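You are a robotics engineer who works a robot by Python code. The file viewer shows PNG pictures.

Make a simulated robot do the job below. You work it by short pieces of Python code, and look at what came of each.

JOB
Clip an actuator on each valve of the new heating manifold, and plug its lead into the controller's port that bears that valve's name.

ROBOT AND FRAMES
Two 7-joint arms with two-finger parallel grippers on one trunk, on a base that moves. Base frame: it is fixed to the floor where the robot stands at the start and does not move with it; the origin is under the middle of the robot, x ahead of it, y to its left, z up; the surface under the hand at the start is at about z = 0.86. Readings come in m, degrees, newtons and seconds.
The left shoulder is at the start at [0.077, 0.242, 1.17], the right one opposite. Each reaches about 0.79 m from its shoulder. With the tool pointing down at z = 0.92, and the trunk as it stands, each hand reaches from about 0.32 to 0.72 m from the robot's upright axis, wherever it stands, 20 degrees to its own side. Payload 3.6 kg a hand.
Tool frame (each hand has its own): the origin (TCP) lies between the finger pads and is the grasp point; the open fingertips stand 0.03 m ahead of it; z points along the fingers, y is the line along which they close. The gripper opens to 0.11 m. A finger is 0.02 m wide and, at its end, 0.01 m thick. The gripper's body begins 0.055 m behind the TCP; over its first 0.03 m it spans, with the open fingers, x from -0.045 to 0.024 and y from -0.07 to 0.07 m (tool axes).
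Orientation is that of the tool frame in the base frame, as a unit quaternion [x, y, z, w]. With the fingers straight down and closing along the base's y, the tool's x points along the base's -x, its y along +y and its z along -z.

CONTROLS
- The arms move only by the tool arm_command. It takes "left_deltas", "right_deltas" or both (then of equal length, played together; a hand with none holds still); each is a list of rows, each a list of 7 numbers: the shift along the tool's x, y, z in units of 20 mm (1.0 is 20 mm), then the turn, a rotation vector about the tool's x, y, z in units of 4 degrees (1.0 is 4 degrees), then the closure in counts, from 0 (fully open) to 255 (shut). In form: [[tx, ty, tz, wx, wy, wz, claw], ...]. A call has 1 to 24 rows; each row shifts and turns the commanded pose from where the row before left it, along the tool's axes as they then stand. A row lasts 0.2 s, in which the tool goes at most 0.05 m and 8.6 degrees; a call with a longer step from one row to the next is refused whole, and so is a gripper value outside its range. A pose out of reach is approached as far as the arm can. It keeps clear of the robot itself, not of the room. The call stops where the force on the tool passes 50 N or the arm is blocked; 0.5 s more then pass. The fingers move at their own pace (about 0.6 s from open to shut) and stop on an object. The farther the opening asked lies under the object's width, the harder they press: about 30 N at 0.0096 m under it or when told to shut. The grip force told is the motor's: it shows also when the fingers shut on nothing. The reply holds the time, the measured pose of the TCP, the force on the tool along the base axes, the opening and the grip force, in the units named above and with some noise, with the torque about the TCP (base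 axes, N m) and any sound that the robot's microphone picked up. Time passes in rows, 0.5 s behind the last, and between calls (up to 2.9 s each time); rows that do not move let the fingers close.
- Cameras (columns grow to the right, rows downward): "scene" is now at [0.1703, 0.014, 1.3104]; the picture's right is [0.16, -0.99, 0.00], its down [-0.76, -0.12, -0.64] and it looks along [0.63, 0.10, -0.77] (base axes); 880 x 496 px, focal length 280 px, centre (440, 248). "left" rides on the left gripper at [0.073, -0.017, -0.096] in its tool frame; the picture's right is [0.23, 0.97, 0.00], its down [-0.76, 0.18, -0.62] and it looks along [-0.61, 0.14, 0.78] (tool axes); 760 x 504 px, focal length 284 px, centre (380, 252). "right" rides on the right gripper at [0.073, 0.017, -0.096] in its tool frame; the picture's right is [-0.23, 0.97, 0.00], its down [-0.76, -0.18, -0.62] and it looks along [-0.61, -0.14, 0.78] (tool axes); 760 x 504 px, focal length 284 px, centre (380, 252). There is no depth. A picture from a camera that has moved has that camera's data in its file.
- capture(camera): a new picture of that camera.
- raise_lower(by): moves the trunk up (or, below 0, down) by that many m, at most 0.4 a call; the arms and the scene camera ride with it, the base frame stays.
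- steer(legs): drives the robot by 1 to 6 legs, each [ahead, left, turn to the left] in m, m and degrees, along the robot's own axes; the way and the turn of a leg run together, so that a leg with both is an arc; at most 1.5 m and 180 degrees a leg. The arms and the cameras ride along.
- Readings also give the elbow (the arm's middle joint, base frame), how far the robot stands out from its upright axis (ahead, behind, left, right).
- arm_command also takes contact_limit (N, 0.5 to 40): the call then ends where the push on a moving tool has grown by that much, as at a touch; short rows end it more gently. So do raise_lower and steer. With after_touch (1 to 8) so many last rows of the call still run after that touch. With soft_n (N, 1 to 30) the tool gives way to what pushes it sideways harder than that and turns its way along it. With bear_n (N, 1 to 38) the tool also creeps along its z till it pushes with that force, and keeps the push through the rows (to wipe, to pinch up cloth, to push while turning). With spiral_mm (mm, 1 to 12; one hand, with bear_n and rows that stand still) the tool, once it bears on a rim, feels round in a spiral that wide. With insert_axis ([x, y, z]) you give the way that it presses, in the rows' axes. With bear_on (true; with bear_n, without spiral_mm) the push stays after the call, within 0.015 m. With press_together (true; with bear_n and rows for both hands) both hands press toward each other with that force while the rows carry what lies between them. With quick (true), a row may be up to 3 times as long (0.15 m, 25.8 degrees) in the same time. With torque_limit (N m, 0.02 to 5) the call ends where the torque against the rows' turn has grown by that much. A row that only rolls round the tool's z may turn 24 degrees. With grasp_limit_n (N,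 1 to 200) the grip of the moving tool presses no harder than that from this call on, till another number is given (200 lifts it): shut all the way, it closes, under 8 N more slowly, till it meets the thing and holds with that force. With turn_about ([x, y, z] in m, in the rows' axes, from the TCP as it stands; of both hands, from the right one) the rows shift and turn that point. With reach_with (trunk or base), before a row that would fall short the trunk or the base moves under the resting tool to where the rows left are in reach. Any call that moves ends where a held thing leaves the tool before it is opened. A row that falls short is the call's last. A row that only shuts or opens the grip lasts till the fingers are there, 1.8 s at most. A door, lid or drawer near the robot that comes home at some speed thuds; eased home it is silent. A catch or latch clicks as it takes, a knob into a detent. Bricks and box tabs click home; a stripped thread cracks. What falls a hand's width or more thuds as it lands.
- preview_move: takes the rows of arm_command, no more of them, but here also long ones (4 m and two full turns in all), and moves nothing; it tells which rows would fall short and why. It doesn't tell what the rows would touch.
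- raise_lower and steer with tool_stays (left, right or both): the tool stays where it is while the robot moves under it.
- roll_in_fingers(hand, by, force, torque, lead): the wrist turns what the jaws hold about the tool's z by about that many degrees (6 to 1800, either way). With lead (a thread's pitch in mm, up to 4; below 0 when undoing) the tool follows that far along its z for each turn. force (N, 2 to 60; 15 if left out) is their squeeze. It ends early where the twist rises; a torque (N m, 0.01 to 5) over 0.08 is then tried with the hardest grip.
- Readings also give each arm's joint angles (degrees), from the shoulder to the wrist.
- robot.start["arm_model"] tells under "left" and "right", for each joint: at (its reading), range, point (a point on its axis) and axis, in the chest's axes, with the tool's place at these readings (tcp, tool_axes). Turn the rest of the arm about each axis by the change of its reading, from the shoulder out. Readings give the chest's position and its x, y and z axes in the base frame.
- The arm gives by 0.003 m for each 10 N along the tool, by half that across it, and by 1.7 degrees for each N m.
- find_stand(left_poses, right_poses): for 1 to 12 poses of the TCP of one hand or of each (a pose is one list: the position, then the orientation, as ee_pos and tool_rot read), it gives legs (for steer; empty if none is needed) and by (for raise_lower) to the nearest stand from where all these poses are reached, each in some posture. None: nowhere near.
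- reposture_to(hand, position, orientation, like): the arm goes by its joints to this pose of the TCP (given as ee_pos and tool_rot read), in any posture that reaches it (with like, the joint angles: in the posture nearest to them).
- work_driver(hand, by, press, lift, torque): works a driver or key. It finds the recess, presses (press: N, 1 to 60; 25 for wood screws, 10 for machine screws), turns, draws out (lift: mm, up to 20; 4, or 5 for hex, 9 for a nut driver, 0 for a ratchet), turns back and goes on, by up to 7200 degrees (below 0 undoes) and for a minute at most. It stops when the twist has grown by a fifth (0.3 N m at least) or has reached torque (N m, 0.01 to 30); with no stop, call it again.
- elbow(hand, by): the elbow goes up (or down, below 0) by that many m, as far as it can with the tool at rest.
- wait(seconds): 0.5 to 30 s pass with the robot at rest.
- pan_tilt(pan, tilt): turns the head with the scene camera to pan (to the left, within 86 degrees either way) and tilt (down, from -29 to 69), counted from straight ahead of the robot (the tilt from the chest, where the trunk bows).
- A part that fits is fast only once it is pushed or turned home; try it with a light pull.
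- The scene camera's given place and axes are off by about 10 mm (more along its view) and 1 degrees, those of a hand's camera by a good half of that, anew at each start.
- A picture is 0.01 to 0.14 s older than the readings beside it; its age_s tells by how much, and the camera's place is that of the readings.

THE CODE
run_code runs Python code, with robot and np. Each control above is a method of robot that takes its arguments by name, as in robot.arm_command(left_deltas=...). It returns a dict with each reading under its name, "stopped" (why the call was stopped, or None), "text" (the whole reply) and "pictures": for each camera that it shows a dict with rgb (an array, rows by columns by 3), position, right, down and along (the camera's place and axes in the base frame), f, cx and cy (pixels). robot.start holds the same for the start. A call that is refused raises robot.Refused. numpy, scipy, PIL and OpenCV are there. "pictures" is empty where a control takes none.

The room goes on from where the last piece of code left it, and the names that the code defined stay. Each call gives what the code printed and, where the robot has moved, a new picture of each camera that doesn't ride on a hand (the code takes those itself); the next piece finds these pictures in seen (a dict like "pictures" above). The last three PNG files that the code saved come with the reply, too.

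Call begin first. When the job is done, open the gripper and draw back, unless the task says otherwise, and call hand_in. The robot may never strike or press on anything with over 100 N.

Request:
begin()

```text
The code runs in /workdir/runs/start0.
clock: 0.0
left_ee_pos: [0.4451, 0.2161, 1.1859]
left_tool_rot: [-0.002, 1.0, 0.0, 0.0]
left_wrist_force: [0.2, 0.2, -0.5]
left_torque: [-0.02, 0.04, 0.03]
left_width: 0.1102
left_finger_force: 0.0
left_joint angles: [135.2, 44.9, -98.8, 102.6, 162.8, -125.8, 102.8]
left_elbow: [0.2769, 0.4415, 1.3101]
right_ee_pos: [0.4592, -0.1392, 1.2091]
right_tool_rot: [0.0, 1.0, 0.0, -0.001]
right_wrist_force: [0.1, -1.0, -0.1]
right_torque: [0.05, 0.01, -0.02]
right_width: 0.1102
right_finger_force: 0.0
right_joint angles: [138.1, 30.5, -101.0, 92.5, -98.1, 121.5, -160.6]
right_elbow: [0.3005, -0.3757, 1.3468]
trunk travel left (down, up): [-0.286, 0.477]
robot x, y, heading: [0.0, 0.0021, 0.1]
stands out: [0.515, 0.272, 0.511, 0.445]
chest position: [0.0585, 0.0003, 1.1725]
chest axes: [[0.987, 0.0, -0.1604], [0.0, 1.0, 0.0], [0.1604, 0.0, 0.987]]
head pan, tilt: [9.3, 50.2]
at 0 s; pictures: scene
```

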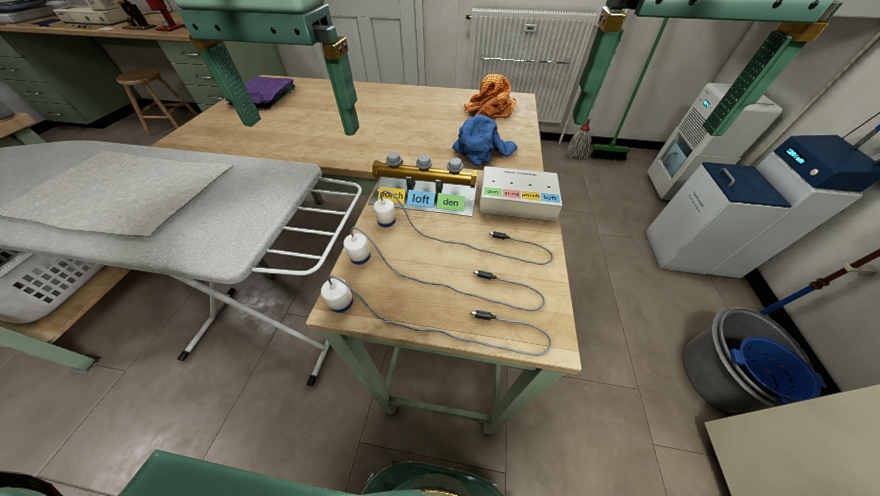

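```python
from PIL import Image
import json
print(robot.start.keys())
print(robot.start['arm_model'])
def save(p,name,crop=None,s=1):
    im=Image.fromarray(p['rgb'])
    if crop: im=im.crop(crop)
    if s!=1: im=im.resize((int(im.width*s),int(im.height*s)),Image.LANCZOS)
    im.save(name)
P0={}
for c in ['scene','left','right']:
    r=robot.capture(camera=c)
    P0[c]=r['pictures'][c]
    print(c,{k:v for k,v in P0[c].items() if k!='rgb'})
print(r['text'])
save(P0['scene'],'a.png',(290,130,600,390),4)
save(P0['left'],'b.png',None,1.5)
save(P0['right'],'c.png',None,1.5)
```

```text
dict_keys(['stopped', 'text', 'clock', 'left_ee_pos', 'left_tool_rot', 'left_wrist_force', 'left_torque', 'left_width', 'left_finger_force', 'left_joint angles', 'left_elbow', 'right_ee_pos', 'right_tool_rot', 'right_wrist_force', 'right_torque', 'right_width', 'right_finger_force', 'right_joint angles', 'right_elbow', 'trunk travel left (down, up)', 'robot x, y, heading', 'stands out', 'chest position', 'chest axes', 'head pan, tilt', 'pictures', 'arm_model'])
{'left': {'at': [135.19, 44.93, -98.84, 102.56, 162.79, -125.77, 102.78], 'range': [[-66.0, 170.0], [-23.0, 147.0], [-147.0, 147.0], [2.0, 144.0], [-164.0, 164.0], [-164.0, 164.0], [-172.0, 172.0]], 'point': [[0.0193, 0.1736, 0.0002], [0.0193, 0.2417, 0.0002], [0.066, 0.3078, 0.0472], [0.1924, 0.4416, 0.1683], [0.2545, 0.3802, 0.2098], [0.348, 0.2164, 0.2624], [0.3569, 0.2164, 0.2081]], 'axis': [[0.0, -1.0, 0.0], [-0.7098, 0.0, 0.7044], [-0.4987, -0.7062, -0.5026], [0.6249, 0.1089, -0.7731], [-0.4778, 0.8364, -0.2684], [-0.9141, 0.1907, 0.358], [-0.1606, 0.0001, 0.987]], 'slides': [False, False, False, False, False, False, False], 'tcp': [0.3785, 0.2163, 0.0748], 'tool_axes': [[-0.987, -0.001, -0.1606], [-0.001, 1.0, -0.0003], [0.1606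, -0.0001, -0.987]]}, 'right': {'at': [138.12, 30.54, -100.96, 92.55, -98.13, 121.48, -160.6], 'range': [[-66.0, 170.0], [-23.0, 147.0], [-147.0, 147.0], [2.0, 144.0], [-164.0, 164.0], [-164.0, 164.0], [-172.0, 172.0]], 'point': [[0.0193, -0.1737, 0.0002], [0.0193, -0.2418, 0.0002], [0.0731, -0.2893, 0.0602], [0.2124, -0.3757, 0.2075], [0.2711, -0.3094, 0.2464], [0.3589, -0.1396, 0.2888], [0.3677, -0.1396, 0.2345]], 'axis': [[0.0, -1.0, 0.0], [0.745, 0.0, -0.6671], [0.5745, -0.5082, 0.6416], [-0.6669, 0.1637, 0.7269], [0.4484, 0.8673, 0.2162], [-0.2041, 0.8168, -0.5397], [0.1601, 0.0001, -0.9871]], 'slides': [False, False, False, False, False, False, False], 'tcp': [0.3893, -0.1396, 0.1012], 'tool_axes': [[-0.9871, -0.0003, -0.1601], [-0.0004, 1.0, 0.0001], [0.1601, 0.0001, -0.9871]]}}
scene {'position': array([0.1703, 0.014 , 1.3104]), 'right': array([ 0.1619, -0.9868,  0.    ]), 'down': array([-0.7586, -0.1244, -0.6396]), 'along': array([ 0.6311,  0.1036, -0.7687]), 'f': 279.5, 'cx': 440.0, 'cy': 248.0, 'age_s': 0.053}
left {'position': array([0.3707, 0.1988, 1.2809]), 'right': array([-2.275e-01,  9.738e-01, -6.000e-04]), 'down': array([0.7622, 0.1785, 0.6222]), 'along': array([ 0.606 ,  0.141 , -0.7829]), 'f': 283.6, 'cx': 380.0, 'cy': 252.0, 'age_s': 0.044}
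right {'position': array([ 0.3863, -0.1241,  1.3064]), 'right': array([ 0.2274,  0.9738, -0.0013]), 'down': array([ 0.7628, -0.1773,  0.6218]), 'along': array([ 0.6053, -0.1423, -0.7832]), 'f': 283.6, 'cx': 380.0, 'cy': 252.0, 'age_s': 0.045}
taken
at 0 s; pictures: a.png, b.png, c.png
```

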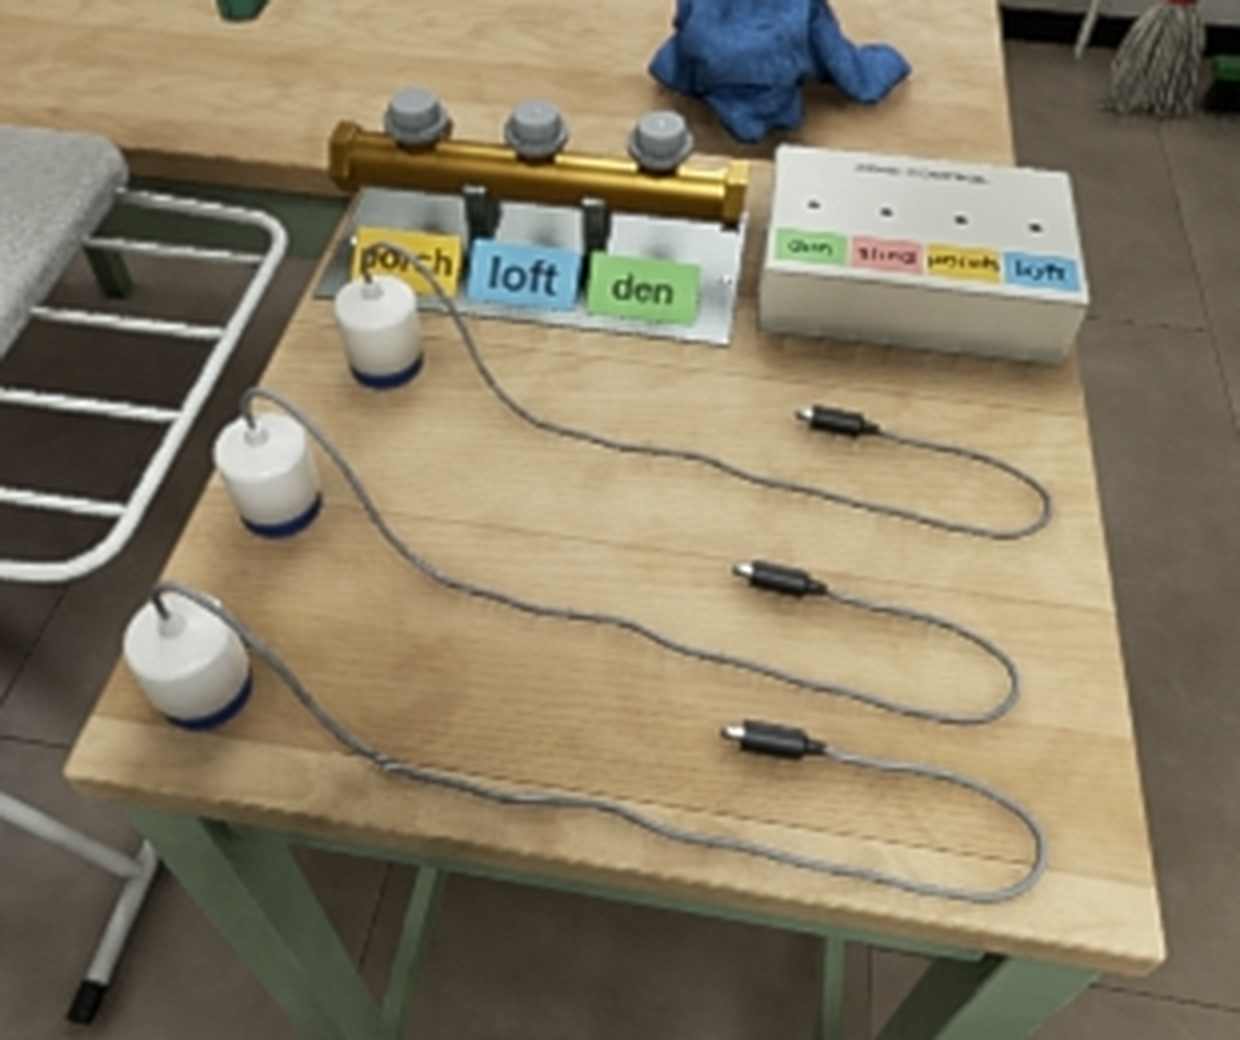

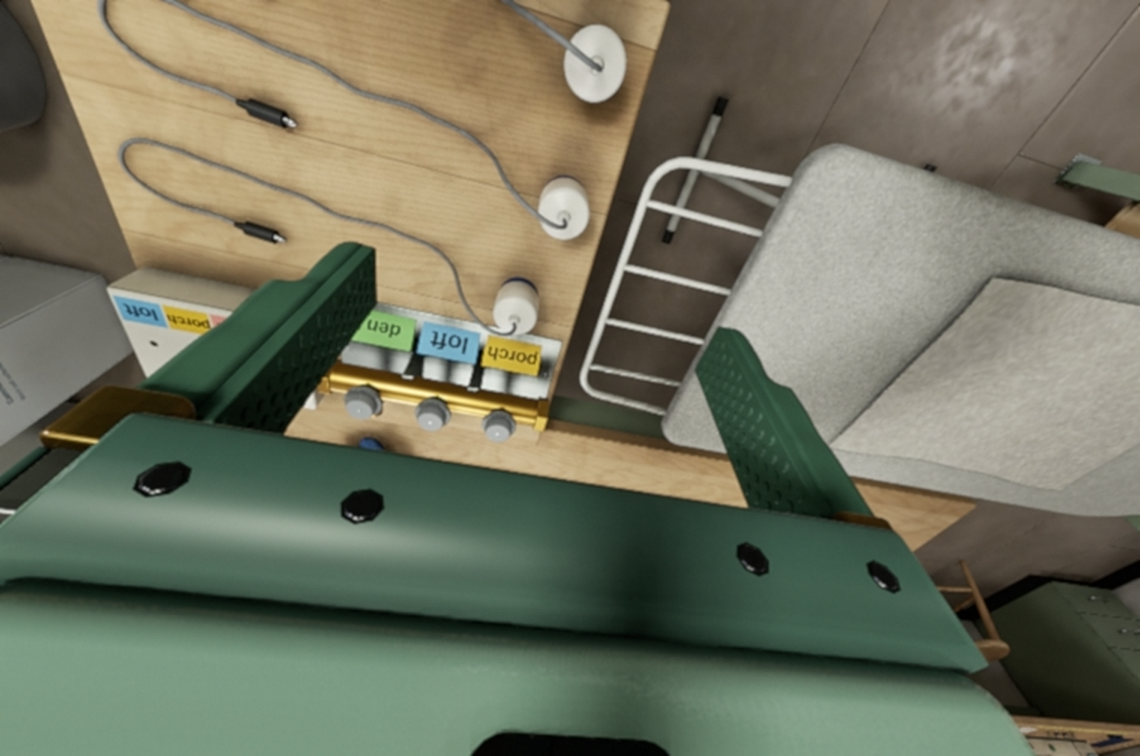

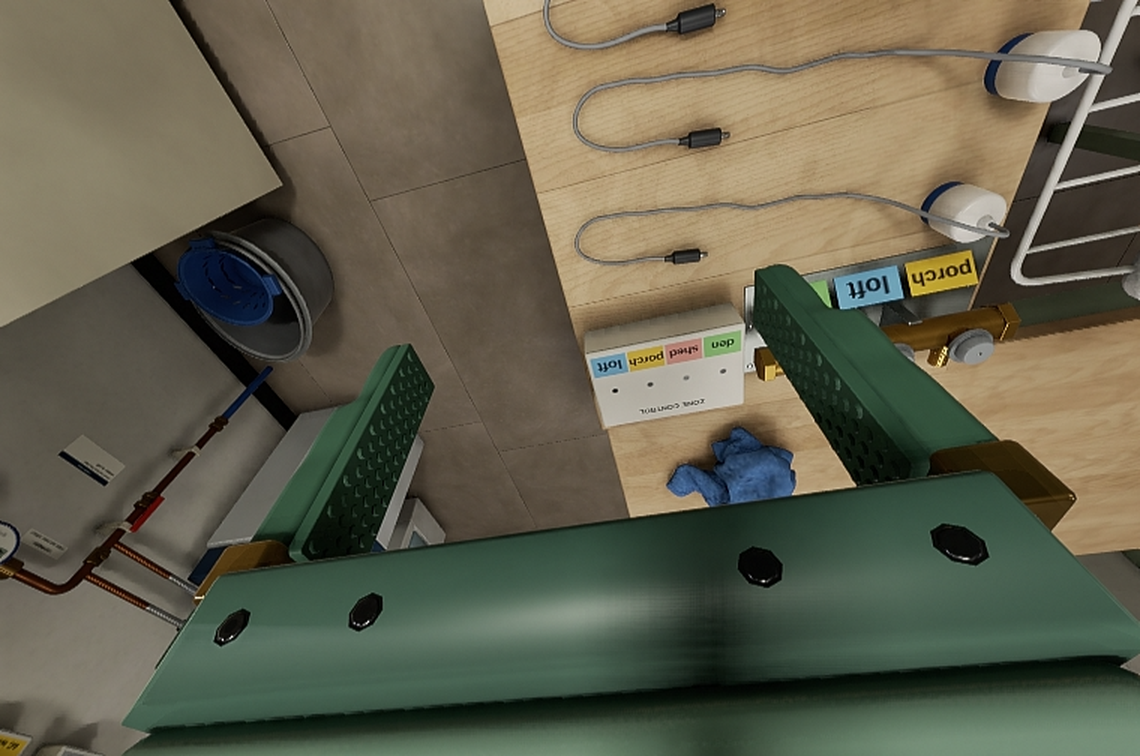

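```python
from scipy.spatial.transform import Rotation as Rot
import cv2
np.set_printoptions(precision=4,suppress=True,linewidth=160)
def ray(p,u,v):
    d=np.array(p['along'])+np.array(p['right'])*(u-p['cx'])/p['f']+np.array(p['down'])*(v-p['cy'])/p['f']
    return np.array(p['position']),d/np.linalg.norm(d)
def onz(p,u,v,z):
    o,d=ray(p,u,v); return o+d*(z-o[2])/d[2]
def proj(p,X):
    X=np.array(X)-p['position']; a=X@p['along']
    return np.stack([p['cx']+p['f']*(X@p['right'])/a,p['cy']+p['f']*(X@p['down'])/a],-1)
def tri(obs):
    A=np.zeros((3,3));b=np.zeros(3)
    for p,u,v in obs:
        o,d=ray(p,u,v);M=np.eye(3)-np.outer(d,d);A+=M;b+=M@o
    X=np.linalg.solve(A,b)
    return X,[np.round(proj(p,X)-[u,v],1).tolist() for p,u,v in obs]
S=lambda u,v:(P0['scene'],290+u/4,130+v/4)
L=lambda u,v:(P0['left'],u/1.5,v/1.5)
R_=lambda u,v:(P0['right'],u/1.5,v/1.5)
print('valve porch',tri([S(414,100),L(499,428),R_(978,350)]))
print('valve loft',tri([S(536,113),L(430,417)]))
print('valve den',tri([S(661,124),L(359,405)]))
print('port loft',tri([S(1035,228),L(154,343),R_(615,390)]))
print('port porch',tri([S(961,220),R_(650,384)]))
print('port den',tri([S(814,205),R_(723,371)]))
print('plug1',tri([S(838,421),L(259,232),R_(686,257)]))
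print('plug2',tri([S(780,579),L(265,112),R_(705,138)]))
print('plug3',tri([S(775,740),R_(697,19)]))
print('act1 top',tri([S(373,285),L(516,320),R_(990,224)]))
print('act2 top',tri([S(255,432),L(564,218),R_(1072,66)]))
print('act3 top',tri([S(168,618),L(597,64)]))
for n,(u,v) in dict(nl=(68,775),nr=(1165,958)).items(): print(n,onz(*S(u,v),0.86))
```

```text
valve porch (array([0.6951, 0.2005, 0.971 ]), [[1.2, -0.4], [0.9, 2.0], [-0.1, -2.8]])
valve loft (array([0.6821, 0.1316, 0.9785]), [[0.3, -0.5], [0.5, -0.7]])
valve den (array([0.6811, 0.0652, 0.9792]), [[0.2, -0.4], [0.4, -0.5]])
port loft (array([ 0.6948, -0.1441,  0.9323]), [[2.5, -2.0], [2.8, 2.4], [0.0, -4.3]])
port porch (array([ 0.7245, -0.1057,  0.9068]), [[-0.5, -0.6], [-0.9, -0.6]])
port den (array([ 0.7207, -0.0207,  0.9103]), [[-0.6, -0.8], [-1.1, -0.7]])
plug1 (array([ 0.5759, -0.0479,  0.8872]), [[2.1, -1.5], [2.9, 2.8], [-0.0, -4.3]])
plug2 (array([ 0.4728, -0.0242,  0.885 ]), [[2.1, -1.0], [3.2, 3.7], [0.5, -4.7]])
plug3 (array([ 0.3963, -0.0247,  0.8711]), [[0.1, 0.1], [0.2, 0.1]])
act1 top (array([0.5848, 0.1977, 0.9353]), [[0.6, -1.1], [0.9, 1.8], [-1.1, -3.3]])
act2 top (array([0.481 , 0.2214, 0.9306]), [[1.6, -0.2], [1.6, -0.3], [1.4, -0.7]])
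act3 top (array([0.3779, 0.2195, 0.935 ]), [[0.7, -0.3], [1.1, -0.8]])
nl [0.3369 0.2719 0.86  ]
nr [ 0.3352 -0.1793  0.86  ]
at 0 s; pictures: none, as the robot has not moved
```

```python
import time
ST=dict(robot.start)
CL={'left':0,'right':0}
def upd(r):
    for k,v in r.items():
        if k not in('pictures',): ST[k]=v
    return r
def pose(h): return np.array(ST[h+'_ee_pos']),Rot.from_quat(ST[h+'_tool_rot'])
RD=Rot.from_quat([0,1,0,0])
def ori(yaw=0,tilt=0,roll=0):
    # tool down, yawed about base z, then tilted about own y (tilt>0: fingers lean toward tool +x), then about own x
    return Rot.from_euler('z',yaw,degrees=True)*RD*Rot.from_euler('y',tilt,degrees=True)*Rot.from_euler('x',roll,degrees=True)
def mkrows(p0,R0,wps,claw,step=0.03,rstep=6.0):
    rows=[];p,R=np.array(p0,float),R0
    for p1,R1 in wps:
        p1=np.array(p1,float)
        if R1 is None:R1=R
        rv=(R.inv()*R1).as_rotvec()
        n=int(max(1,np.ceil(np.linalg.norm(p1-p)/step),np.ceil(np.degrees(np.linalg.norm(rv))/rstep)))
        dp=(p1-p)/n;dR=Rot.from_rotvec(rv/n)
        for i in range(n):
            rows.append([*map(float,R.inv().apply(dp)/0.02),*map(float,np.degrees(rv/n)/4),claw]);R=R*dR
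        p=p1
    return rows
def brief(h,r):
    p,R=pose(h)
    print(h,'t',r.get('clock'),'p',p,'z',R.apply([0,0,1]).round(3),'x',R.apply([1,0,0]).round(3),'F',ST[h+'_wrist_force'],'w',ST[h+'_width'],'g',ST[h+'_finger_force'],'stop',r['stopped'])
    ex=[l for l in r['text'].split('\n') if not any(l.startswith(k) for k in('clock','left_','right_','trunk travel','robot x','stands out','chest','head pan'))]
    if ex: print('   ',' | '.join(ex))
def path(h,wps,claw=None,step=0.03,rstep=6.0,quiet=False,**kw):
    if claw is None: claw=CL[h]
    CL[h]=claw
    rows=mkrows(*pose(h),wps,claw,step,rstep)
    for i in range(0,len(rows),24):
        r=upd(robot.arm_command(**{h+'_deltas':rows[i:i+24]},**kw))
        if r['stopped']:break
    if not quiet or r['stopped']: brief(h,r)
    return r
def go(h,p,R=None,**kw): return path(h,[(p,R)],**kw)
def prev(h,wps,step=0.05,rstep=8):
    rows=mkrows(*pose(h),wps,CL[h],step,rstep)
    if len(rows)>24: rows=mkrows(*pose(h),wps,CL[h],1,180)
    r=robot.preview_move(**{h+'_deltas':rows}); print(r['text']); return r
def cap(c):
    r=robot.capture(camera=c);p=r['pictures'][c]
    if c!='scene': p['tp'],p['tR']=pose(c)
    p['cam']=c
    return p
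for c in('left','right'):
    P0[c]['tp'],P0[c]['tR']=pose(c);P0[c]['cam']=c
CAL={'right':[P0['right']],'left':[P0['left']]}
prev('right',[([0.62,-0.08,1.10],ori(0))])
prev('right',[([0.62,-0.08,1.10],ori(0)),([0.60,-0.05,1.10],ori(90))])
prev('right',[([0.62,-0.08,1.10],ori(0)),([0.60,-0.05,1.10],ori(-90))])
```

```text
right hand would fall short: row 5 (row 5: joint 7 at its end (1 is at the shoulder); short by 0.031 m and 1.0 degrees; another posture of the arm reaches the last pose; with reach_with the robot looks for a place from which the rows are in reach)
right hand would fall short: row 5, 6, 7, 8, 9, 10, 11, 12, 13, 14, 15, 16, 17 (row 5: joint 7 at its end (1 is at the shoulder); short by 0.031 m and 1.0 degrees; another posture of the arm reaches the last pose; with reach_with the robot looks for a place from which the rows are in reach)
right hand would fall short: row 5 (row 5: joint 7 at its end (1 is at the shoulder); short by 0.031 m and 1.0 degrees; another posture of the arm reaches the last pose; with reach_with the robot looks for a place from which the rows are in reach)
at 0 s; pictures: scene
```

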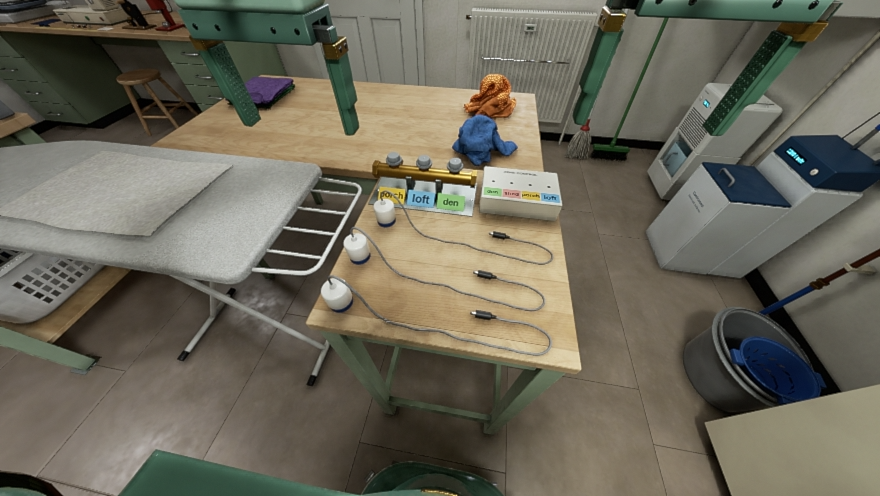

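```python
from scipy.optimize import least_squares
AM=robot.start['arm_model']
def chest(): return np.array(ST['chest position']),np.array(ST['chest axes']).T
def rodr(a,t):
    K=np.array([[0,-a[2],a[1]],[a[2],0,-a[0]],[-a[1],a[0],0]]);return np.eye(3)+np.sin(t)*K+(1-np.cos(t))*K@K
def fk(h,q,ch=None,pts=False):
    m=AM[h];cp,cR=ch or chest()
    R=np.eye(3);t=np.zeros(3);J=[]
    for i in range(7):
        a=np.array(m['axis'][i]);a=a/np.linalg.norm(a);pt=np.array(m['point'][i])
        J.append(cp+cR@(R@pt+t))
        Ri=rodr(a,np.radians(q[i]-m['at'][i]));t=R@(pt-Ri@pt)+t;R=R@Ri
    p=cp+cR@(R@np.array(m['tcp'])+t);Rt=cR@R@np.array(m['tool_axes']).T
    return (p,Rt,np.array(J)) if pts else (p,Rt)
def ik(h,p,R,q0,ch=None,wc=0.002):
    rg=np.array(AM[h]['range']);mid=rg.mean(1);hw=(rg[:,1]-rg[:,0])/2;Rm=R.as_matrix()
    def f(q):
        pp,RR=fk(h,q,ch)
        return np.r_[(pp-p)*10,cv2.Rodrigues(Rm.T@RR)[0].ravel(),wc*((q-mid)/hw)**3*10]
    s=least_squares(f,np.clip(q0,rg[:,0]+.1,rg[:,1]-.1),bounds=(rg[:,0],rg[:,1]),max_nfev=60)
    e=f(s.x);return s.x,np.linalg.norm(e[:3])/10,np.degrees(np.linalg.norm(e[3:6])),np.min(np.minimum(s.x-rg[:,0],rg[:,1]-s.x))
def allik(h,p,R,n=14,ch=None,show=True):
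    rg=np.array(AM[h]['range']);rs=np.random.RandomState(0);out=[]
    for i in range(n):
        q0=rs.uniform(rg[:,0],rg[:,1])*0.7;q0[:4]=[rs.uniform(30,130),rs.uniform(10,70),rs.uniform(-100,20),70]
        q,e,er,mg=ik(h,np.array(p),R,q0,ch)
        if e<0.003 and er<1.5 and not any(np.abs(q-o[0]).max()<20 for o in out): out.append((q,mg))
    out.sort(key=lambda o:-o[1])
    if show:
        for q,mg in out: print('   ',q.round(0),'margin',round(mg),'elbow',fk(h,q,ch,True)[2][3].round(2))
    return out
print(fk('right',ST['right_joint angles']))
def Rzx(z,x):
    z=np.array(z,float);z/=np.linalg.norm(z);x=np.array(x,float);x-=z*(x@z);x/=np.linalg.norm(x)
    return Rot.from_matrix(np.c_[x,np.cross(z,x),z])
t0=time.time()
for name,h,p,R in [
 ('R down0','right',[0.65,-0.08,1.05],ori(0)),
 ('R grasp camcable','right',[0.58,-0.06,0.89],ori(90,-30)),
 ('R grasp3 camcable','right',[0.39,-0.04,0.89],ori(90,-30)),
 ('R ins fwd camup','right',[0.70,-0.10,0.95],Rzx([.866,0,-.5],[0,0,1])),
 ('R ins left camup','right',[0.72,-0.12,0.95],Rzx([0,.866,-.5],[0,0,1])),
 ('R grasp camtip','right',[0.58,-0.06,0.89],ori(-90,30)),
 ('R grasp3 camtip','right',[0.39,-0.04,0.89],ori(-90,30)),
 ('R ins fwd camdn','right',[0.70,-0.10,0.95],Rzx([.866,0,-.5],[0,0,-1])),
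 ('L act3 +90','left',[0.38,0.22,0.92],ori(90)),('L act3 -90','left',[0.38,0.22,0.92],ori(-90)),
 ('L valve +90','left',[0.70,0.07,1.0],ori(90)),('L valve -90','left',[0.70,0.07,1.0],ori(-90)),
 ]:
    print(name);allik(h,p,R)
print(time.time()-t0)
```

```text
(array([ 0.459 , -0.1392,  1.2097]), array([[-0.9999,  0.0003, -0.0016],
       [ 0.0004,  1.    , -0.0002],
       [ 0.0016, -0.0001, -0.9999]]))
R down0
    [ 101.   -5.  -65.   25.  113. -127.   73.] margin 18 elbow [ 0.39 -0.19  1.19]
    [ 108.   -4.  -97.   24. -118.  116.  170.] margin 2 elbow [ 0.38 -0.19  1.21]
R grasp camcable
    [ 85.  24. -87.  71. -99.  73. 110.] margin 47 elbow [ 0.36 -0.34  1.1 ]
    [ 69.  20. -58.  71. 107. -94. -22.] margin 43 elbow [ 0.35 -0.32  1.03]
R grasp3 camcable
    [ 64.  37. -73. 120.  94. -82.  10.] margin 24 elbow [ 0.3  -0.41  1.02]
    [  63.   37.  -72.  120. -134.   83.  142.] margin 24 elbow [ 0.3  -0.41  1.02]
    [ 126.   14. -147.  121.  -98.    6. -172.] margin 0 elbow [ 0.36 -0.3   1.29]
R ins fwd camup
    [ 74.  21. -74.  81.  32. -74. -90.] margin 44 elbow [ 0.35 -0.33  1.05]
    [ 110.   12. -133.   81. -164.   56.  100.] margin 0 elbow [ 0.39 -0.28  1.21]
R ins left camup
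R grasp camtip
    [ 85.  24. -88.  71. -98.  72. -70.] margin 47 elbow [ 0.37 -0.34  1.1 ]
    [ 83.  24. -84.  71. 120. -75. 151.] margin 21 elbow [ 0.36 -0.34  1.09]
    [ 70.  20. -60.  71. 108. -93. 158.] margin 14 elbow [ 0.35 -0.33  1.03]
R grasp3 camtip
    [  83.   39.  -94.  120. -121.   64.  -26.] margin 24 elbow [ 0.33 -0.41  1.09]
    [  51.   32.  -58.  120.   95.  -98. -169.] margin 3 elbow [ 0.27 -0.39  0.97]
    [ 126.   14. -147.  120.  105.   -7.  172.] margin 0 elbow [ 0.36 -0.3   1.29]
R ins fwd camdn
    [ 65.  17. -60.  81.  26. -75.  80.] margin 40 elbow [ 0.34 -0.31  1.01]
    [  60.   14.  -52.   81.  160.   76. -149.] margin 4 elbow [ 0.33 -0.3   0.99]
    [ 110.   12. -133.   81. -164.   56.  -80.] margin 0 elbow [ 0.39 -0.28  1.21]
L act3 +90
    [  98.   56. -102.  130. -128.   97.  -45.] margin 14 elbow [0.28 0.49 1.16]
    [  69.   55.  -68.  130.  116. -121. -158.] margin 14 elbow [0.26 0.48 1.08]
L act3 -90
    [  92.   57.  -95.  130. -131.  102.  132.] margin 14 elbow [0.27 0.49 1.14]
    [  88.   57.  -90.  130.  112. -105.   16.] margin 14 elbow [0.27 0.49 1.13]
L valve +90
L valve -90
34.53021860122681
at 0 s; pictures: none, as the robot has not moved
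```

```python
def PP(p,R): return [*map(float,p),*map(float,R.as_quat())]
r=robot.find_stand(left_poses=[PP([0.70,0.07,1.0],ori(90)),PP([0.70,0.2,1.0],ori(90)),PP([0.70,0.07,1.06],ori(90)),PP([0.58,0.2,0.92],ori(90))]);print(r['text'])
r=robot.find_stand(left_poses=[PP([0.70,0.07,1.0],ori(90)),PP([0.70,0.2,1.0],ori(90)),PP([0.70,0.07,1.06],ori(90)),PP([0.38,0.22,0.92],ori(90))]);print(r['text'])
prev('left',[([0.70,0.07,1.0],ori(0))])
prev('left',[([0.70,0.2,1.0],ori(0))])
r=upd(robot.pan_tilt(pan=0,tilt=69));print(r['text'])
p=cap('scene');save(p,'a.png',None,1.5);print({k:v for k,v in p.items() if k!='rgb'})
```

```text
legs: [[0.075, 0.0, 0.0], [0.0, 0.0, -30.0]]
by: 0.0
legs: [[0.075, -0.075, 0.0], [0.0, 0.0, -30.0]]
by: 0.1
left hand would fall short: row 6, 7 (row 6: the arm is stretched; short by 0.005 m and 0.0 degrees; no clear posture reaches the last pose from here; it does with the base 0.1 m ahead and 0.0 to the left; it does with the tool turned by [0.0, -30.0, 0.0] degrees about the base axes; with reach_with the robot looks for a place from which the rows are in reach)
left hand would fall short: row 7 (row 7: the arm is stretched; short by 0.025 m and 0.0 degrees; the last pose is in reach with the trunk moved by -0.1 m; with reach_with the robot looks for a place from which the rows are in reach)
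clock: 1.2
left_ee_pos: [0.4455, 0.2161, 1.1858]
left_tool_rot: [-0.002, 1.0, 0.0, -0.001]
left_wrist_force: [-0.2, 0.2, -0.4]
left_torque: [0.01, -0.04, 0.03]
left_width: 0.1102
left_finger_force: 0.0
left_joint angles: [135.2, 44.9, -98.9, 102.5, 162.8, -125.8, 102.7]
left_elbow: [0.2764, 0.4404, 1.308]
right_ee_pos: [0.4595, -0.1392, 1.2093]
right_tool_rot: [0.0, 1.0, 0.0, -0.001]
right_wrist_force: [-0.5, 0.0, 0.0]
right_torque: [-0.03, -0.03, 0.02]
right_width: 0.1102
right_finger_force: 0.0
right_joint angles: [138.1, 30.5, -101.0, 92.4, -98.1, 121.5, -160.7]
right_elbow: [0.3001, -0.3765, 1.3424]
trunk travel left (down, up): [-0.286, 0.477]
robot x, y, heading: [0.0, 0.0021, 0.1]
stands out: [0.515, 0.272, 0.51, 0.445]
chest position: [0.0585, 0.0003, 1.1725]
chest axes: [[0.987, 0.0, -0.1604], [0.0, 1.0, 0.0], [0.1604, 0.0, 0.987]]
head pan, tilt: [-0.1, 68.7]
{'position': array([0.1465, 0.    , 1.2864]), 'right': array([-0.001, -1.   ,  0.   ]), 'down': array([-0.9316,  0.0009, -0.3635]), 'along': array([ 0.3635, -0.0004, -0.9316]), 'f': 279.5, 'cx': 440.0, 'cy': 248.0, 'age_s': 0.037, 'cam': 'scene'}
at 1 s; pictures: scene, a.png
```

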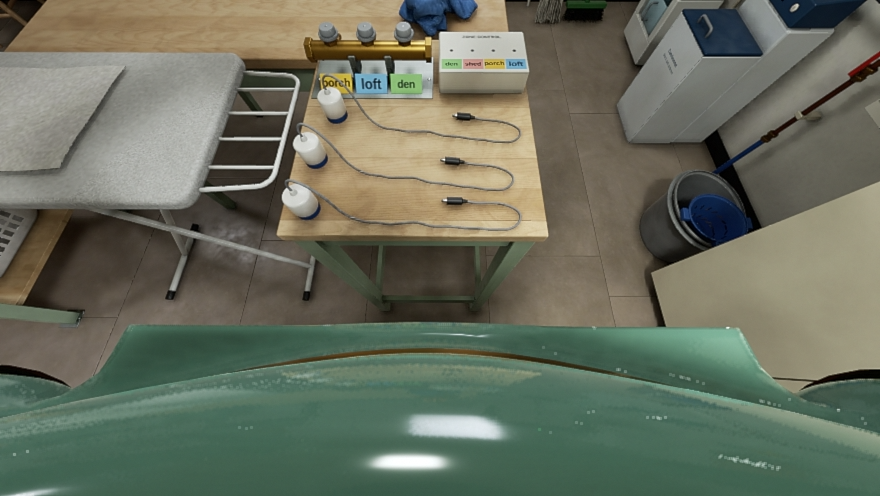

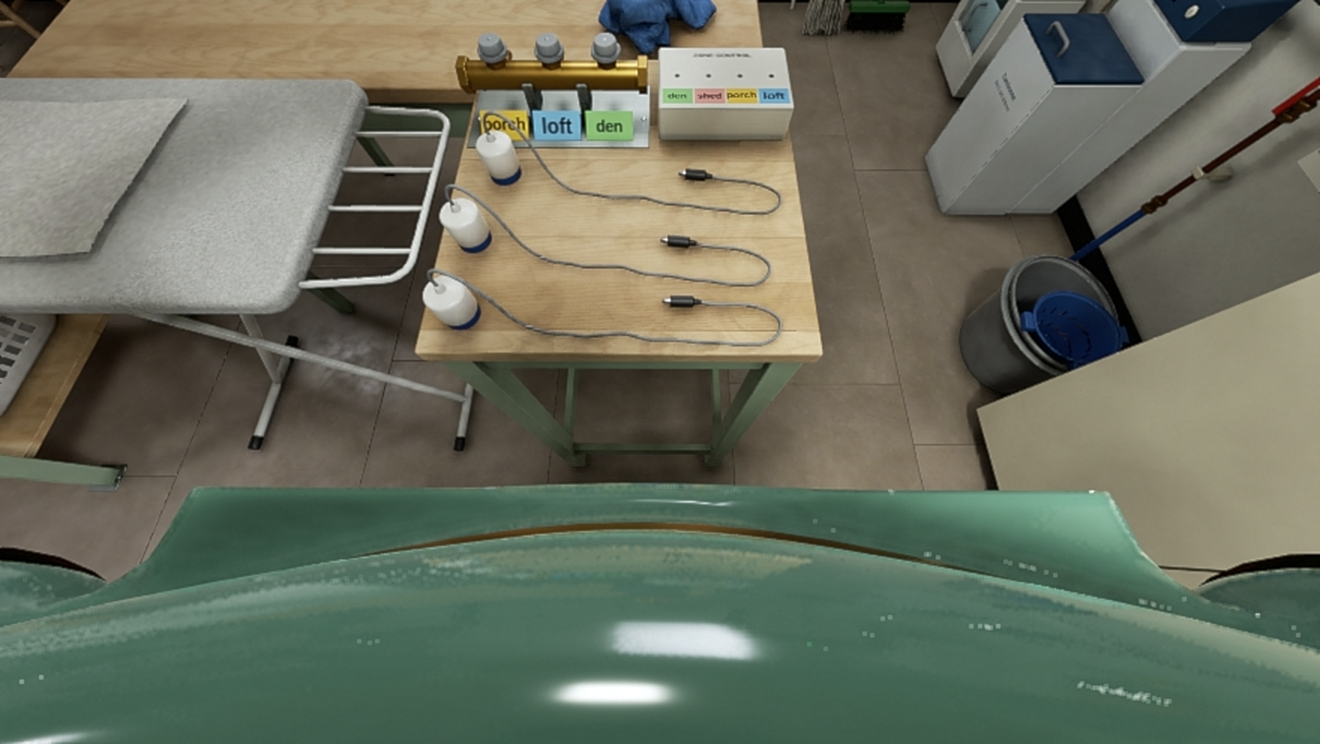

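```python
CH=[chest()]
upd(robot.pan_tilt(pan=0,tilt=50))
for i in range(2):
    r=upd(robot.raise_lower(by=-0.05));CH.append(chest())
    print(r['stopped'],ST['chest position'],ST['chest axes'],ST['left_ee_pos'],ST['right_ee_pos'],ST['stands out'],ST['trunk travel left (down, up)'],ST['left_joint angles'],ST['right_joint angles'])
```

```text
None [0.0751, 0.0004, 1.1235] [[0.9777, 0.0, -0.2099], [0.0, 1.0, 0.0], [0.2099, 0.0001, 0.9777]] [0.4442, 0.2172, 1.1369] [0.4579, -0.1387, 1.1614] [0.513, 0.272, 0.516, 0.451] [-0.236, 0.527] [148.1, 45.1, -109.8, 106.5, 163.0, -116.9, 96.4] [141.9, 32.1, -99.7, 96.7, -97.3, 121.5, -157.6]
None [0.0965, -0.0001, 1.0741] [[0.9638, 0.0, -0.2666], [0.0, 1.0, -0.0001], [0.2666, 0.0001, 0.9638]] [0.444, 0.2178, 1.0865] [0.4592, -0.1394, 1.1118] [0.513, 0.272, 0.519, 0.457] [-0.186, 0.577] [159.6, 45.2, -117.7, 110.8, 163.8, -110.6, 92.7] [145.1, 33.9, -97.0, 101.0, -97.3, 122.4, -154.5]
at 5 s; pictures: scene
```

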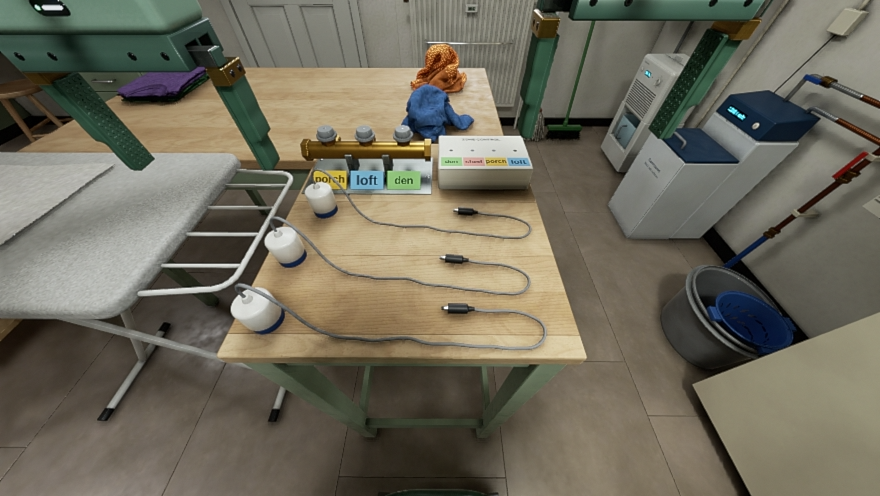

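```python
p1=seen['scene']
r=upd(robot.raise_lower(by=0.1));print(ST['chest position'],ST['chest axes'])
for z in(0.2,0.3,0.4): print(z,onz(P0['scene'],433,461,z),onz(p1,440,490,z))
def fkJ(h,q,ch):
    m=AM[h];cp,cR=ch
    R=np.eye(3);t=np.zeros(3);Pn=[];An=[]
    for i in range(7):
        a=AX[h][i];pt=PT[h][i]
        Pn.append(R@pt+t);An.append(R@a)
        Ri=rodr(a,np.radians(q[i]-m['at'][i]));t=R@(pt-Ri@pt)+t;R=R@Ri
    p=R@np.array(m['tcp'])+t;An=np.array(An);Pn=np.array(Pn)
    J=np.r_[cR@np.cross(An,p-Pn).T,cR@An.T]
    return cp+cR@p,cR@R@TA[h],J
AX={h:np.array(AM[h]['axis'])/np.linalg.norm(AM[h]['axis'],axis=1)[:,None] for h in AM}
PT={h:np.array(AM[h]['point']) for h in AM}
TA={h:Rot.from_matrix(np.array(AM[h]['tool_axes']).T).as_matrix() for h in AM}
def ik(h,p,R,q0,ch=None,it=60):
    ch=ch or chest();rg=np.array(AM[h]['range']);mid=rg.mean(1);hw=(rg[:,1]-rg[:,0])/2;Rm=R.as_matrix();q=np.clip(np.array(q0,float),rg[:,0],rg[:,1])
    W=np.array([3,3,3,1,1,1.])
    for k in range(it):
        pp,RR,J=fkJ(h,q,ch);e=np.r_[p-pp,cv2.Rodrigues(Rm@RR.T)[0].ravel()]
        Jw=J*W[:,None];Ji=Jw.T@np.linalg.inv(Jw@Jw.T+0.002*np.eye(6))
        dq=Ji@(e*W)
        if k<it-10: dq+=(np.eye(7)-Ji@Jw)@(-0.25*((q-mid)/hw)**5)
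        dq*=min(1,0.4/np.abs(dq).max());q=np.clip(q+np.degrees(dq),rg[:,0],rg[:,1])
    return q,np.linalg.norm(e[:3]),np.degrees(np.linalg.norm(e[3:])),np.min(np.minimum(q-rg[:,0],rg[:,1]-q))
def chat(dx,dy,yaw,i=0):
    Rz=Rot.from_euler('z',yaw,degrees=True).as_matrix();return Rz@CH[i][0]+[dx,dy,0],Rz@CH[i][1]
tests=[('left',[0.38,0.22,0.92],ori(90),[98,56,-102,130,-128,97,-45]),('left',[0.70,0.065,1.05],ori(90),[90,10,-80,50,-100,110,-45]),('left',[0.70,0.065,0.98],ori(90),[90,10,-80,50,-100,110,-45]),('left',[0.70,0.2,1.05],ori(90),[90,10,-80,50,-100,110,-45]),
('right',[0.39,-0.04,0.89],ori(90,-30),[64,37,-73,120,94,-82,10]),('right',[0.70,-0.02,0.95],Rzx([.866,0,-.5],[0,0,1]),[74,21,-74,81,32,-74,-90]),('right',[0.70,-0.15,0.95],Rzx([.866,0,-.5],[0,0,1]),[74,21,-74,81,32,-74,-90])]
for st in [(0.05,0,0,0),(0.075,0,0,0),(0.05,0,0,1),(0.05,-0.05,0,0),(0.05,-0.05,-10,0),(0.03,-0.05,-15,0),(0.05,-0.05,-15,0)]:
    print(st)
    for h,p,R,q0 in tests:
        q,e,er,mg=ik(h,np.array(p),R,q0,chat(*st));print('   ',h,p,q.round(),round(e,3),round(er,1),round(mg))
```

```text
[0.059, -0.0002, 1.1735] [[0.9869, 0.0, -0.1615], [0.0, 1.0, 0.0], [0.1615, 0.0, 0.9869]]
0.2 [0.2136 0.0436 0.2   ] [ 0.2029 -0.0001  0.2   ]
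0.3 [0.2097 0.041  0.3   ] [ 0.2046 -0.0001  0.3   ]
0.4 [0.2058 0.0383 0.4   ] [ 0.2063 -0.0001  0.4   ]
(0.05, 0, 0, 0)
    left [0.38, 0.22, 0.92] [  98.   60. -103.  140. -131.   98.  -38.] 0.0 0.0 4
    left [0.7, 0.065, 1.05] [ 108.  -11. -106.   12. -110.  116. -105.] 0.0 0.0 10
    left [0.7, 0.065, 0.98] [ 102.   -6. -104.   24. -109.  105.  -94.] 0.0 0.0 17
    left [0.7, 0.2, 1.05] [ 112.   16. -107.   44. -108.  110.  -99.] 0.0 0.0 39
    right [0.39, -0.04, 0.89] [ 62.  39. -76. 130.  88. -83.  18.] 0.0 0.0 14
    right [0.7, -0.02, 0.95] [ 71.  12. -75.  85.  31. -89. -80.] 0.0 0.0 35
    right [0.7, -0.15, 0.95] [ 69.  33. -72.  99.  33. -79. -87.] 0.0 0.0 45
(0.075, 0, 0, 0)
    left [0.38, 0.22, 0.92] [  97.   61. -104.  144. -134.   99.  -35.] 0.007 1.2 0
    left [0.7, 0.065, 1.05] [ 112.    2. -105.   43. -106.  109.  -86.] 0.0 0.0 25
    left [0.7, 0.065, 0.98] [ 105.    3. -104.   46. -108.  101.  -80.] 0.0 0.0 26
    left [0.7, 0.2, 1.05] [ 114.   22. -106.   58. -107.  108.  -91.] 0.0 0.0 41
    right [0.39, -0.04, 0.89] [ 61.  40. -77. 135.  85. -84.  23.] 0.0 0.0 9
    right [0.7, -0.02, 0.95] [ 69.  13. -74.  92.  32. -94. -78.] 0.0 0.0 36
    right [0.7, -0.15, 0.95] [ 67.  35. -71. 105.  33. -84. -84.] 0.0 0.0 39
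(0.05, 0, 0, 1)
    left [0.38, 0.22, 0.92] [ 108.   61.  -99.  144. -124.  103.  -39.] 0.005 1.0 0
    left [0.7, 0.065, 1.05] [ 118.   -4. -106.   29. -107.  118.  -98.] 0.0 0.0 19
    left [0.7, 0.065, 0.98] [ 112.    0. -105.   39. -107.  108.  -88.] 0.0 0.0 23
    left [0.7, 0.2, 1.05] [ 121.   18. -108.   49. -107.  115.  -99.] 0.0 0.0 39
    right [0.39, -0.04, 0.89] [ 75.  40. -77. 137.  95. -84.  27.] 0.0 0.0 7
    right [0.7, -0.02, 0.95] [ 79.  14. -74.  93.  40. -98. -77.] 0.0 0.0 37
    right [0.7, -0.15, 0.95] [ 76.  35. -71. 106.  41. -88. -85.] 0.0 0.0 38
(0.05, -0.05, 0, 0)
    left [0.38, 0.22, 0.92] [  92.   71.  -97.  140. -133.  100.  -51.] 0.0 0.0 4
    left [0.7, 0.065, 1.05] [ 111.    3. -106.   34. -107.  111.  -97.] 0.0 0.0 26
    left [0.7, 0.065, 0.98] [ 104.    5. -104.   38. -108.  103.  -90.] 0.0 0.0 28
    left [0.7, 0.2, 1.05] [ 112.   22. -107.   45. -108.  110. -104.] 0.0 0.0 40
    right [0.39, -0.04, 0.89] [ 64.  29. -79. 126.  86. -85.  25.] 0.0 0.0 18
    right [0.7, -0.02, 0.95] [ 73.   3. -77.  77.  31. -89. -78.] 0.0 0.0 26
    right [0.7, -0.15, 0.95] [ 69.  25. -73.  95.  32. -84. -84.] 0.0 0.0 48
(0.05, -0.05, -10, 0)
    left [0.38, 0.22, 0.92] [  70.   89.  -78.  144. -134.   98.  -50.] 0.021 3.7 0
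    left [0.7, 0.065, 1.05] [ 114.   26. -106.   61. -108.  108.  -82.] 0.0 0.0 41
    left [0.7, 0.065, 0.98] [ 107.   28. -105.   63. -110.  100.  -77.] 0.0 0.0 42
    left [0.7, 0.2, 1.05] [ 116.   43. -107.   65. -112.  110.  -95.] 0.0 0.0 40
    right [0.39, -0.04, 0.89] [ 67.  18. -81. 116.  90. -85.  17.] 0.0 0.0 28
    right [0.7, -0.02, 0.95] [ 77. -11. -83.  61.  30. -77. -83.] 0.0 0.0 12
    right [0.7, -0.15, 0.95] [ 74.  11. -78.  82.  31. -76. -89.] 0.0 0.0 34
(0.03, -0.05, -15, 0)
    left [0.38, 0.22, 0.92] [  60.   97.  -70.  144. -130.   91.  -50.] 0.018 3.0 0
    left [0.7, 0.065, 1.05] [ 115.   33. -106.   61. -110.  109.  -83.] 0.0 0.0 41
    left [0.7, 0.065, 0.98] [ 107.   34. -105.   63. -111.  100.  -78.] 0.0 0.0 42
    left [0.7, 0.2, 1.05] [ 116.   49. -107.   65. -114.  111.  -97.] 0.0 0.0 40
    right [0.39, -0.04, 0.89] [ 69.  11. -81. 107.  94. -85.  10.] 0.0 0.0 34
    right [0.7, -0.02, 0.95] [ 80. -23. -85.  41.  29. -63. -91.] 0.011 0.8 0
    right [0.7, -0.15, 0.95] [ 78.   1. -82.  68.  32. -66. -94.] 0.0 0.0 24
(0.05, -0.05, -15, 0)
    left [0.38, 0.22, 0.92] [  55.  101.  -67.  144. -130.   88.  -46.] 0.043 7.0 0
    left [0.7, 0.065, 1.05] [ 116.   36. -106.   69. -110.  108.  -78.] 0.0 0.0 41
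    left [0.7, 0.065, 0.98] [ 107.   37. -104.   71. -112.  100.  -73.] 0.0 0.0 43
    left [0.7, 0.2, 1.05] [ 117.   53. -106.   73. -115.  112.  -93.] 0.0 0.0 41
    right [0.39, -0.04, 0.89] [ 68.  12. -82. 112.  92. -85.  14.] 0.0 0.0 32
    right [0.7, -0.02, 0.95] [ 78. -20. -85.  52.  30. -70. -87.] 0.0 0.0 3
    right [0.7, -0.15, 0.95] [ 76.   3. -81.  75.  31. -71. -91.] 0.0 0.0 26
at 7 s; pictures: scene
```

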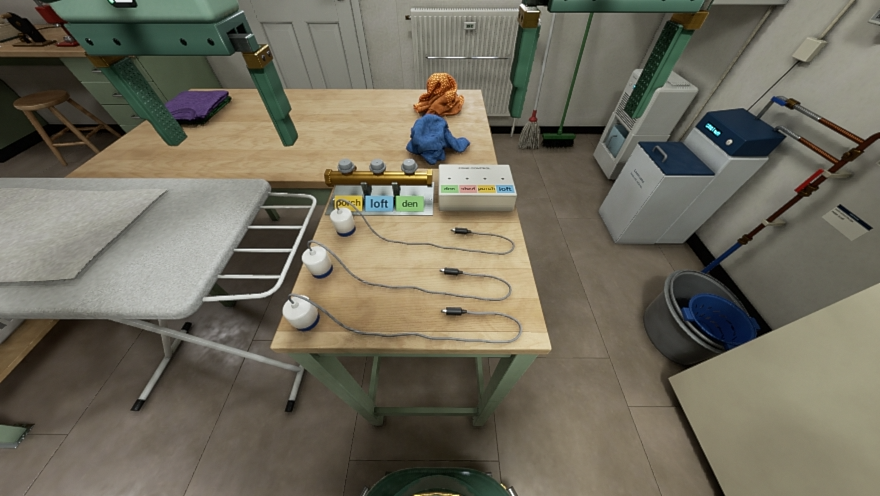

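```python
r=upd(robot.steer(legs=[[0.06,-0.02,0]]));print(r['text'])
print('L-90');
for p in([0.38,0.22,0.92],[0.58,0.2,0.92],[0.70,0.065,1.05],[0.70,0.2,1.0]):
    print(p);allik('left',p,ori(-90),n=20)
print('R0');allik('right',[0.62,-0.1,1.12],ori(0),n=20)
print('R60');allik('right',[0.55,-0.15,1.15],ori(60),n=20)
```

```text
clock: 8.2
left_ee_pos: [0.5018, 0.1976, 1.1856]
left_tool_rot: [-0.001, 1.0, -0.001, 0.003]
left_wrist_force: [0.8, 0.4, 1.1]
left_torque: [0.01, -0.01, -0.02]
left_width: 0.1102
left_finger_force: 0.0
left_joint angles: [148.5, 42.0, -116.8, 102.6, 161.9, -111.7, 89.1]
left_elbow: [0.3085, 0.412, 1.3507]
right_ee_pos: [0.5175, -0.1588, 1.2104]
right_tool_rot: [0.0, 1.0, -0.001, 0.0]
right_wrist_force: [0.6, 0.3, 0.6]
right_torque: [-0.02, 0.01, -0.01]
right_width: 0.1102
right_finger_force: 0.0
right_joint angles: [138.7, 30.4, -101.7, 92.4, -97.4, 121.0, -160.6]
right_elbow: [0.3571, -0.3938, 1.346]
trunk travel left (down, up): [-0.286, 0.477]
robot x, y, heading: [0.0544, -0.0183, -0.2]
stands out: [0.515, 0.31, 0.507, 0.444]
chest position: [0.1161, -0.0192, 1.1728]
chest axes: [[0.9871, -0.0001, -0.1602], [-0.0001, 1.0, -0.0008], [0.1602, 0.0008, 0.9871]]
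head pan, tilt: [-0.1, 50.1]
L-90
[0.38, 0.22, 0.92]
code7:26: RuntimeWarning: divide by zero encountered in scalar divide
  dq*=min(1,0.4/np.abs(dq).max());q=np.clip(q+np.degrees(dq),rg[:,0],rg[:,1])
    [-41. 135.  28. 142.  99. -58.   9.] margin 2 elbow [0.33 0.43 1.3 ]
    [  78.   65.  -82.  142.  111. -110.   22.] margin 2 elbow [0.28 0.49 1.12]
    [ -48.  128.   37.  142. -117.   69.  153.] margin 2 elbow [0.32 0.46 1.26]
    [  84.   65.  -88.  142. -137.  106.  133.] margin 2 elbow [0.29 0.49 1.13]
[0.58, 0.2, 0.92]
    [  86.   42.  -83.   95.  115. -109.   -3.] margin 49 elbow [0.38 0.41 1.12]
    [ 100.   42. -101.   95. -119.   94.  115.] margin 45 elbow [0.39 0.41 1.17]
[0.7, 0.065, 1.05]
    [ 111.    0. -105.   34. -107.  111.   86.] margin 23 elbow [0.44 0.2  1.22]
    [ 100.   -0.  -68.   34.  119. -129.  -11.] margin 23 elbow [0.45 0.19 1.19]
[0.7, 0.2, 1.0]
    [  95.   22.  -75.   52.  120. -122.  -20.] margin 42 elbow [0.44 0.31 1.16]
    [ 107.   22. -105.   52. -109.  103.   86.] margin 42 elbow [0.43 0.31 1.21]
    [ 87. -23.  53.  52.  69. 135.  19.] margin 0 elbow [0.43 0.12 1.12]
R0
    [ 115.   15.  -90.   68.  146. -124.   97.] margin 18 elbow [ 0.43 -0.31  1.26]
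    [ 125.   13. -108.   68.  -98.  109. -164.] margin 8 elbow [ 0.42 -0.31  1.3 ]
R60
    [ 126.   29.  -97.   91. -106.  118.  142.] margin 30 elbow [ 0.39 -0.39  1.3 ]
    [ 125.   29.  -95.   91.  154. -120.   43.] margin 10 elbow [ 0.39 -0.39  1.29]
at 8 s; pictures: scene
```

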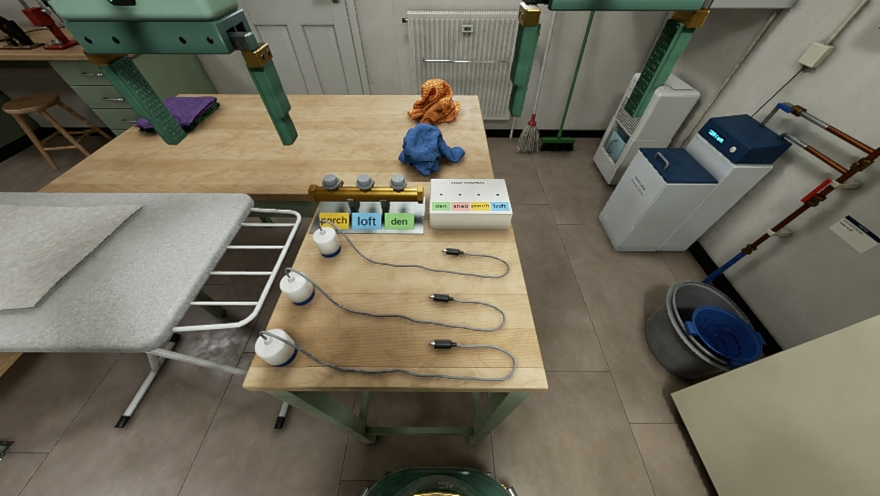

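```python
def repo(h,p,R,like):
    q,e,er,mg=ik(h,np.array(p),R,like);print('aim',q.round(),e,mg)
    r=upd(robot.reposture_to(hand=h,position=list(map(float,p)),orientation=list(map(float,R.as_quat())),like=list(map(float,q))));brief(h,r);print(ST[h+'_joint angles']);return r
repo('right',[0.62,-0.18,1.13],ori(30,-25),[100,25,-80,80,120,-110,40])
```

```text
aim [ 108.   41.  -78.   98.  119. -102.   60.] 2.618455766672135e-16 44.87216552678919
right t 13.1 p [ 0.6191 -0.1788  1.1289] z [ 0.365  0.208 -0.907] x [-0.788 -0.451 -0.42 ] F [-0.6, 0.3, 0.3] w 0.1102 g 0.0 stop None
[108.3, 40.6, -78.4, 98.3, 119.2, -101.7, 60.3]
at 13 s; pictures: scene
```

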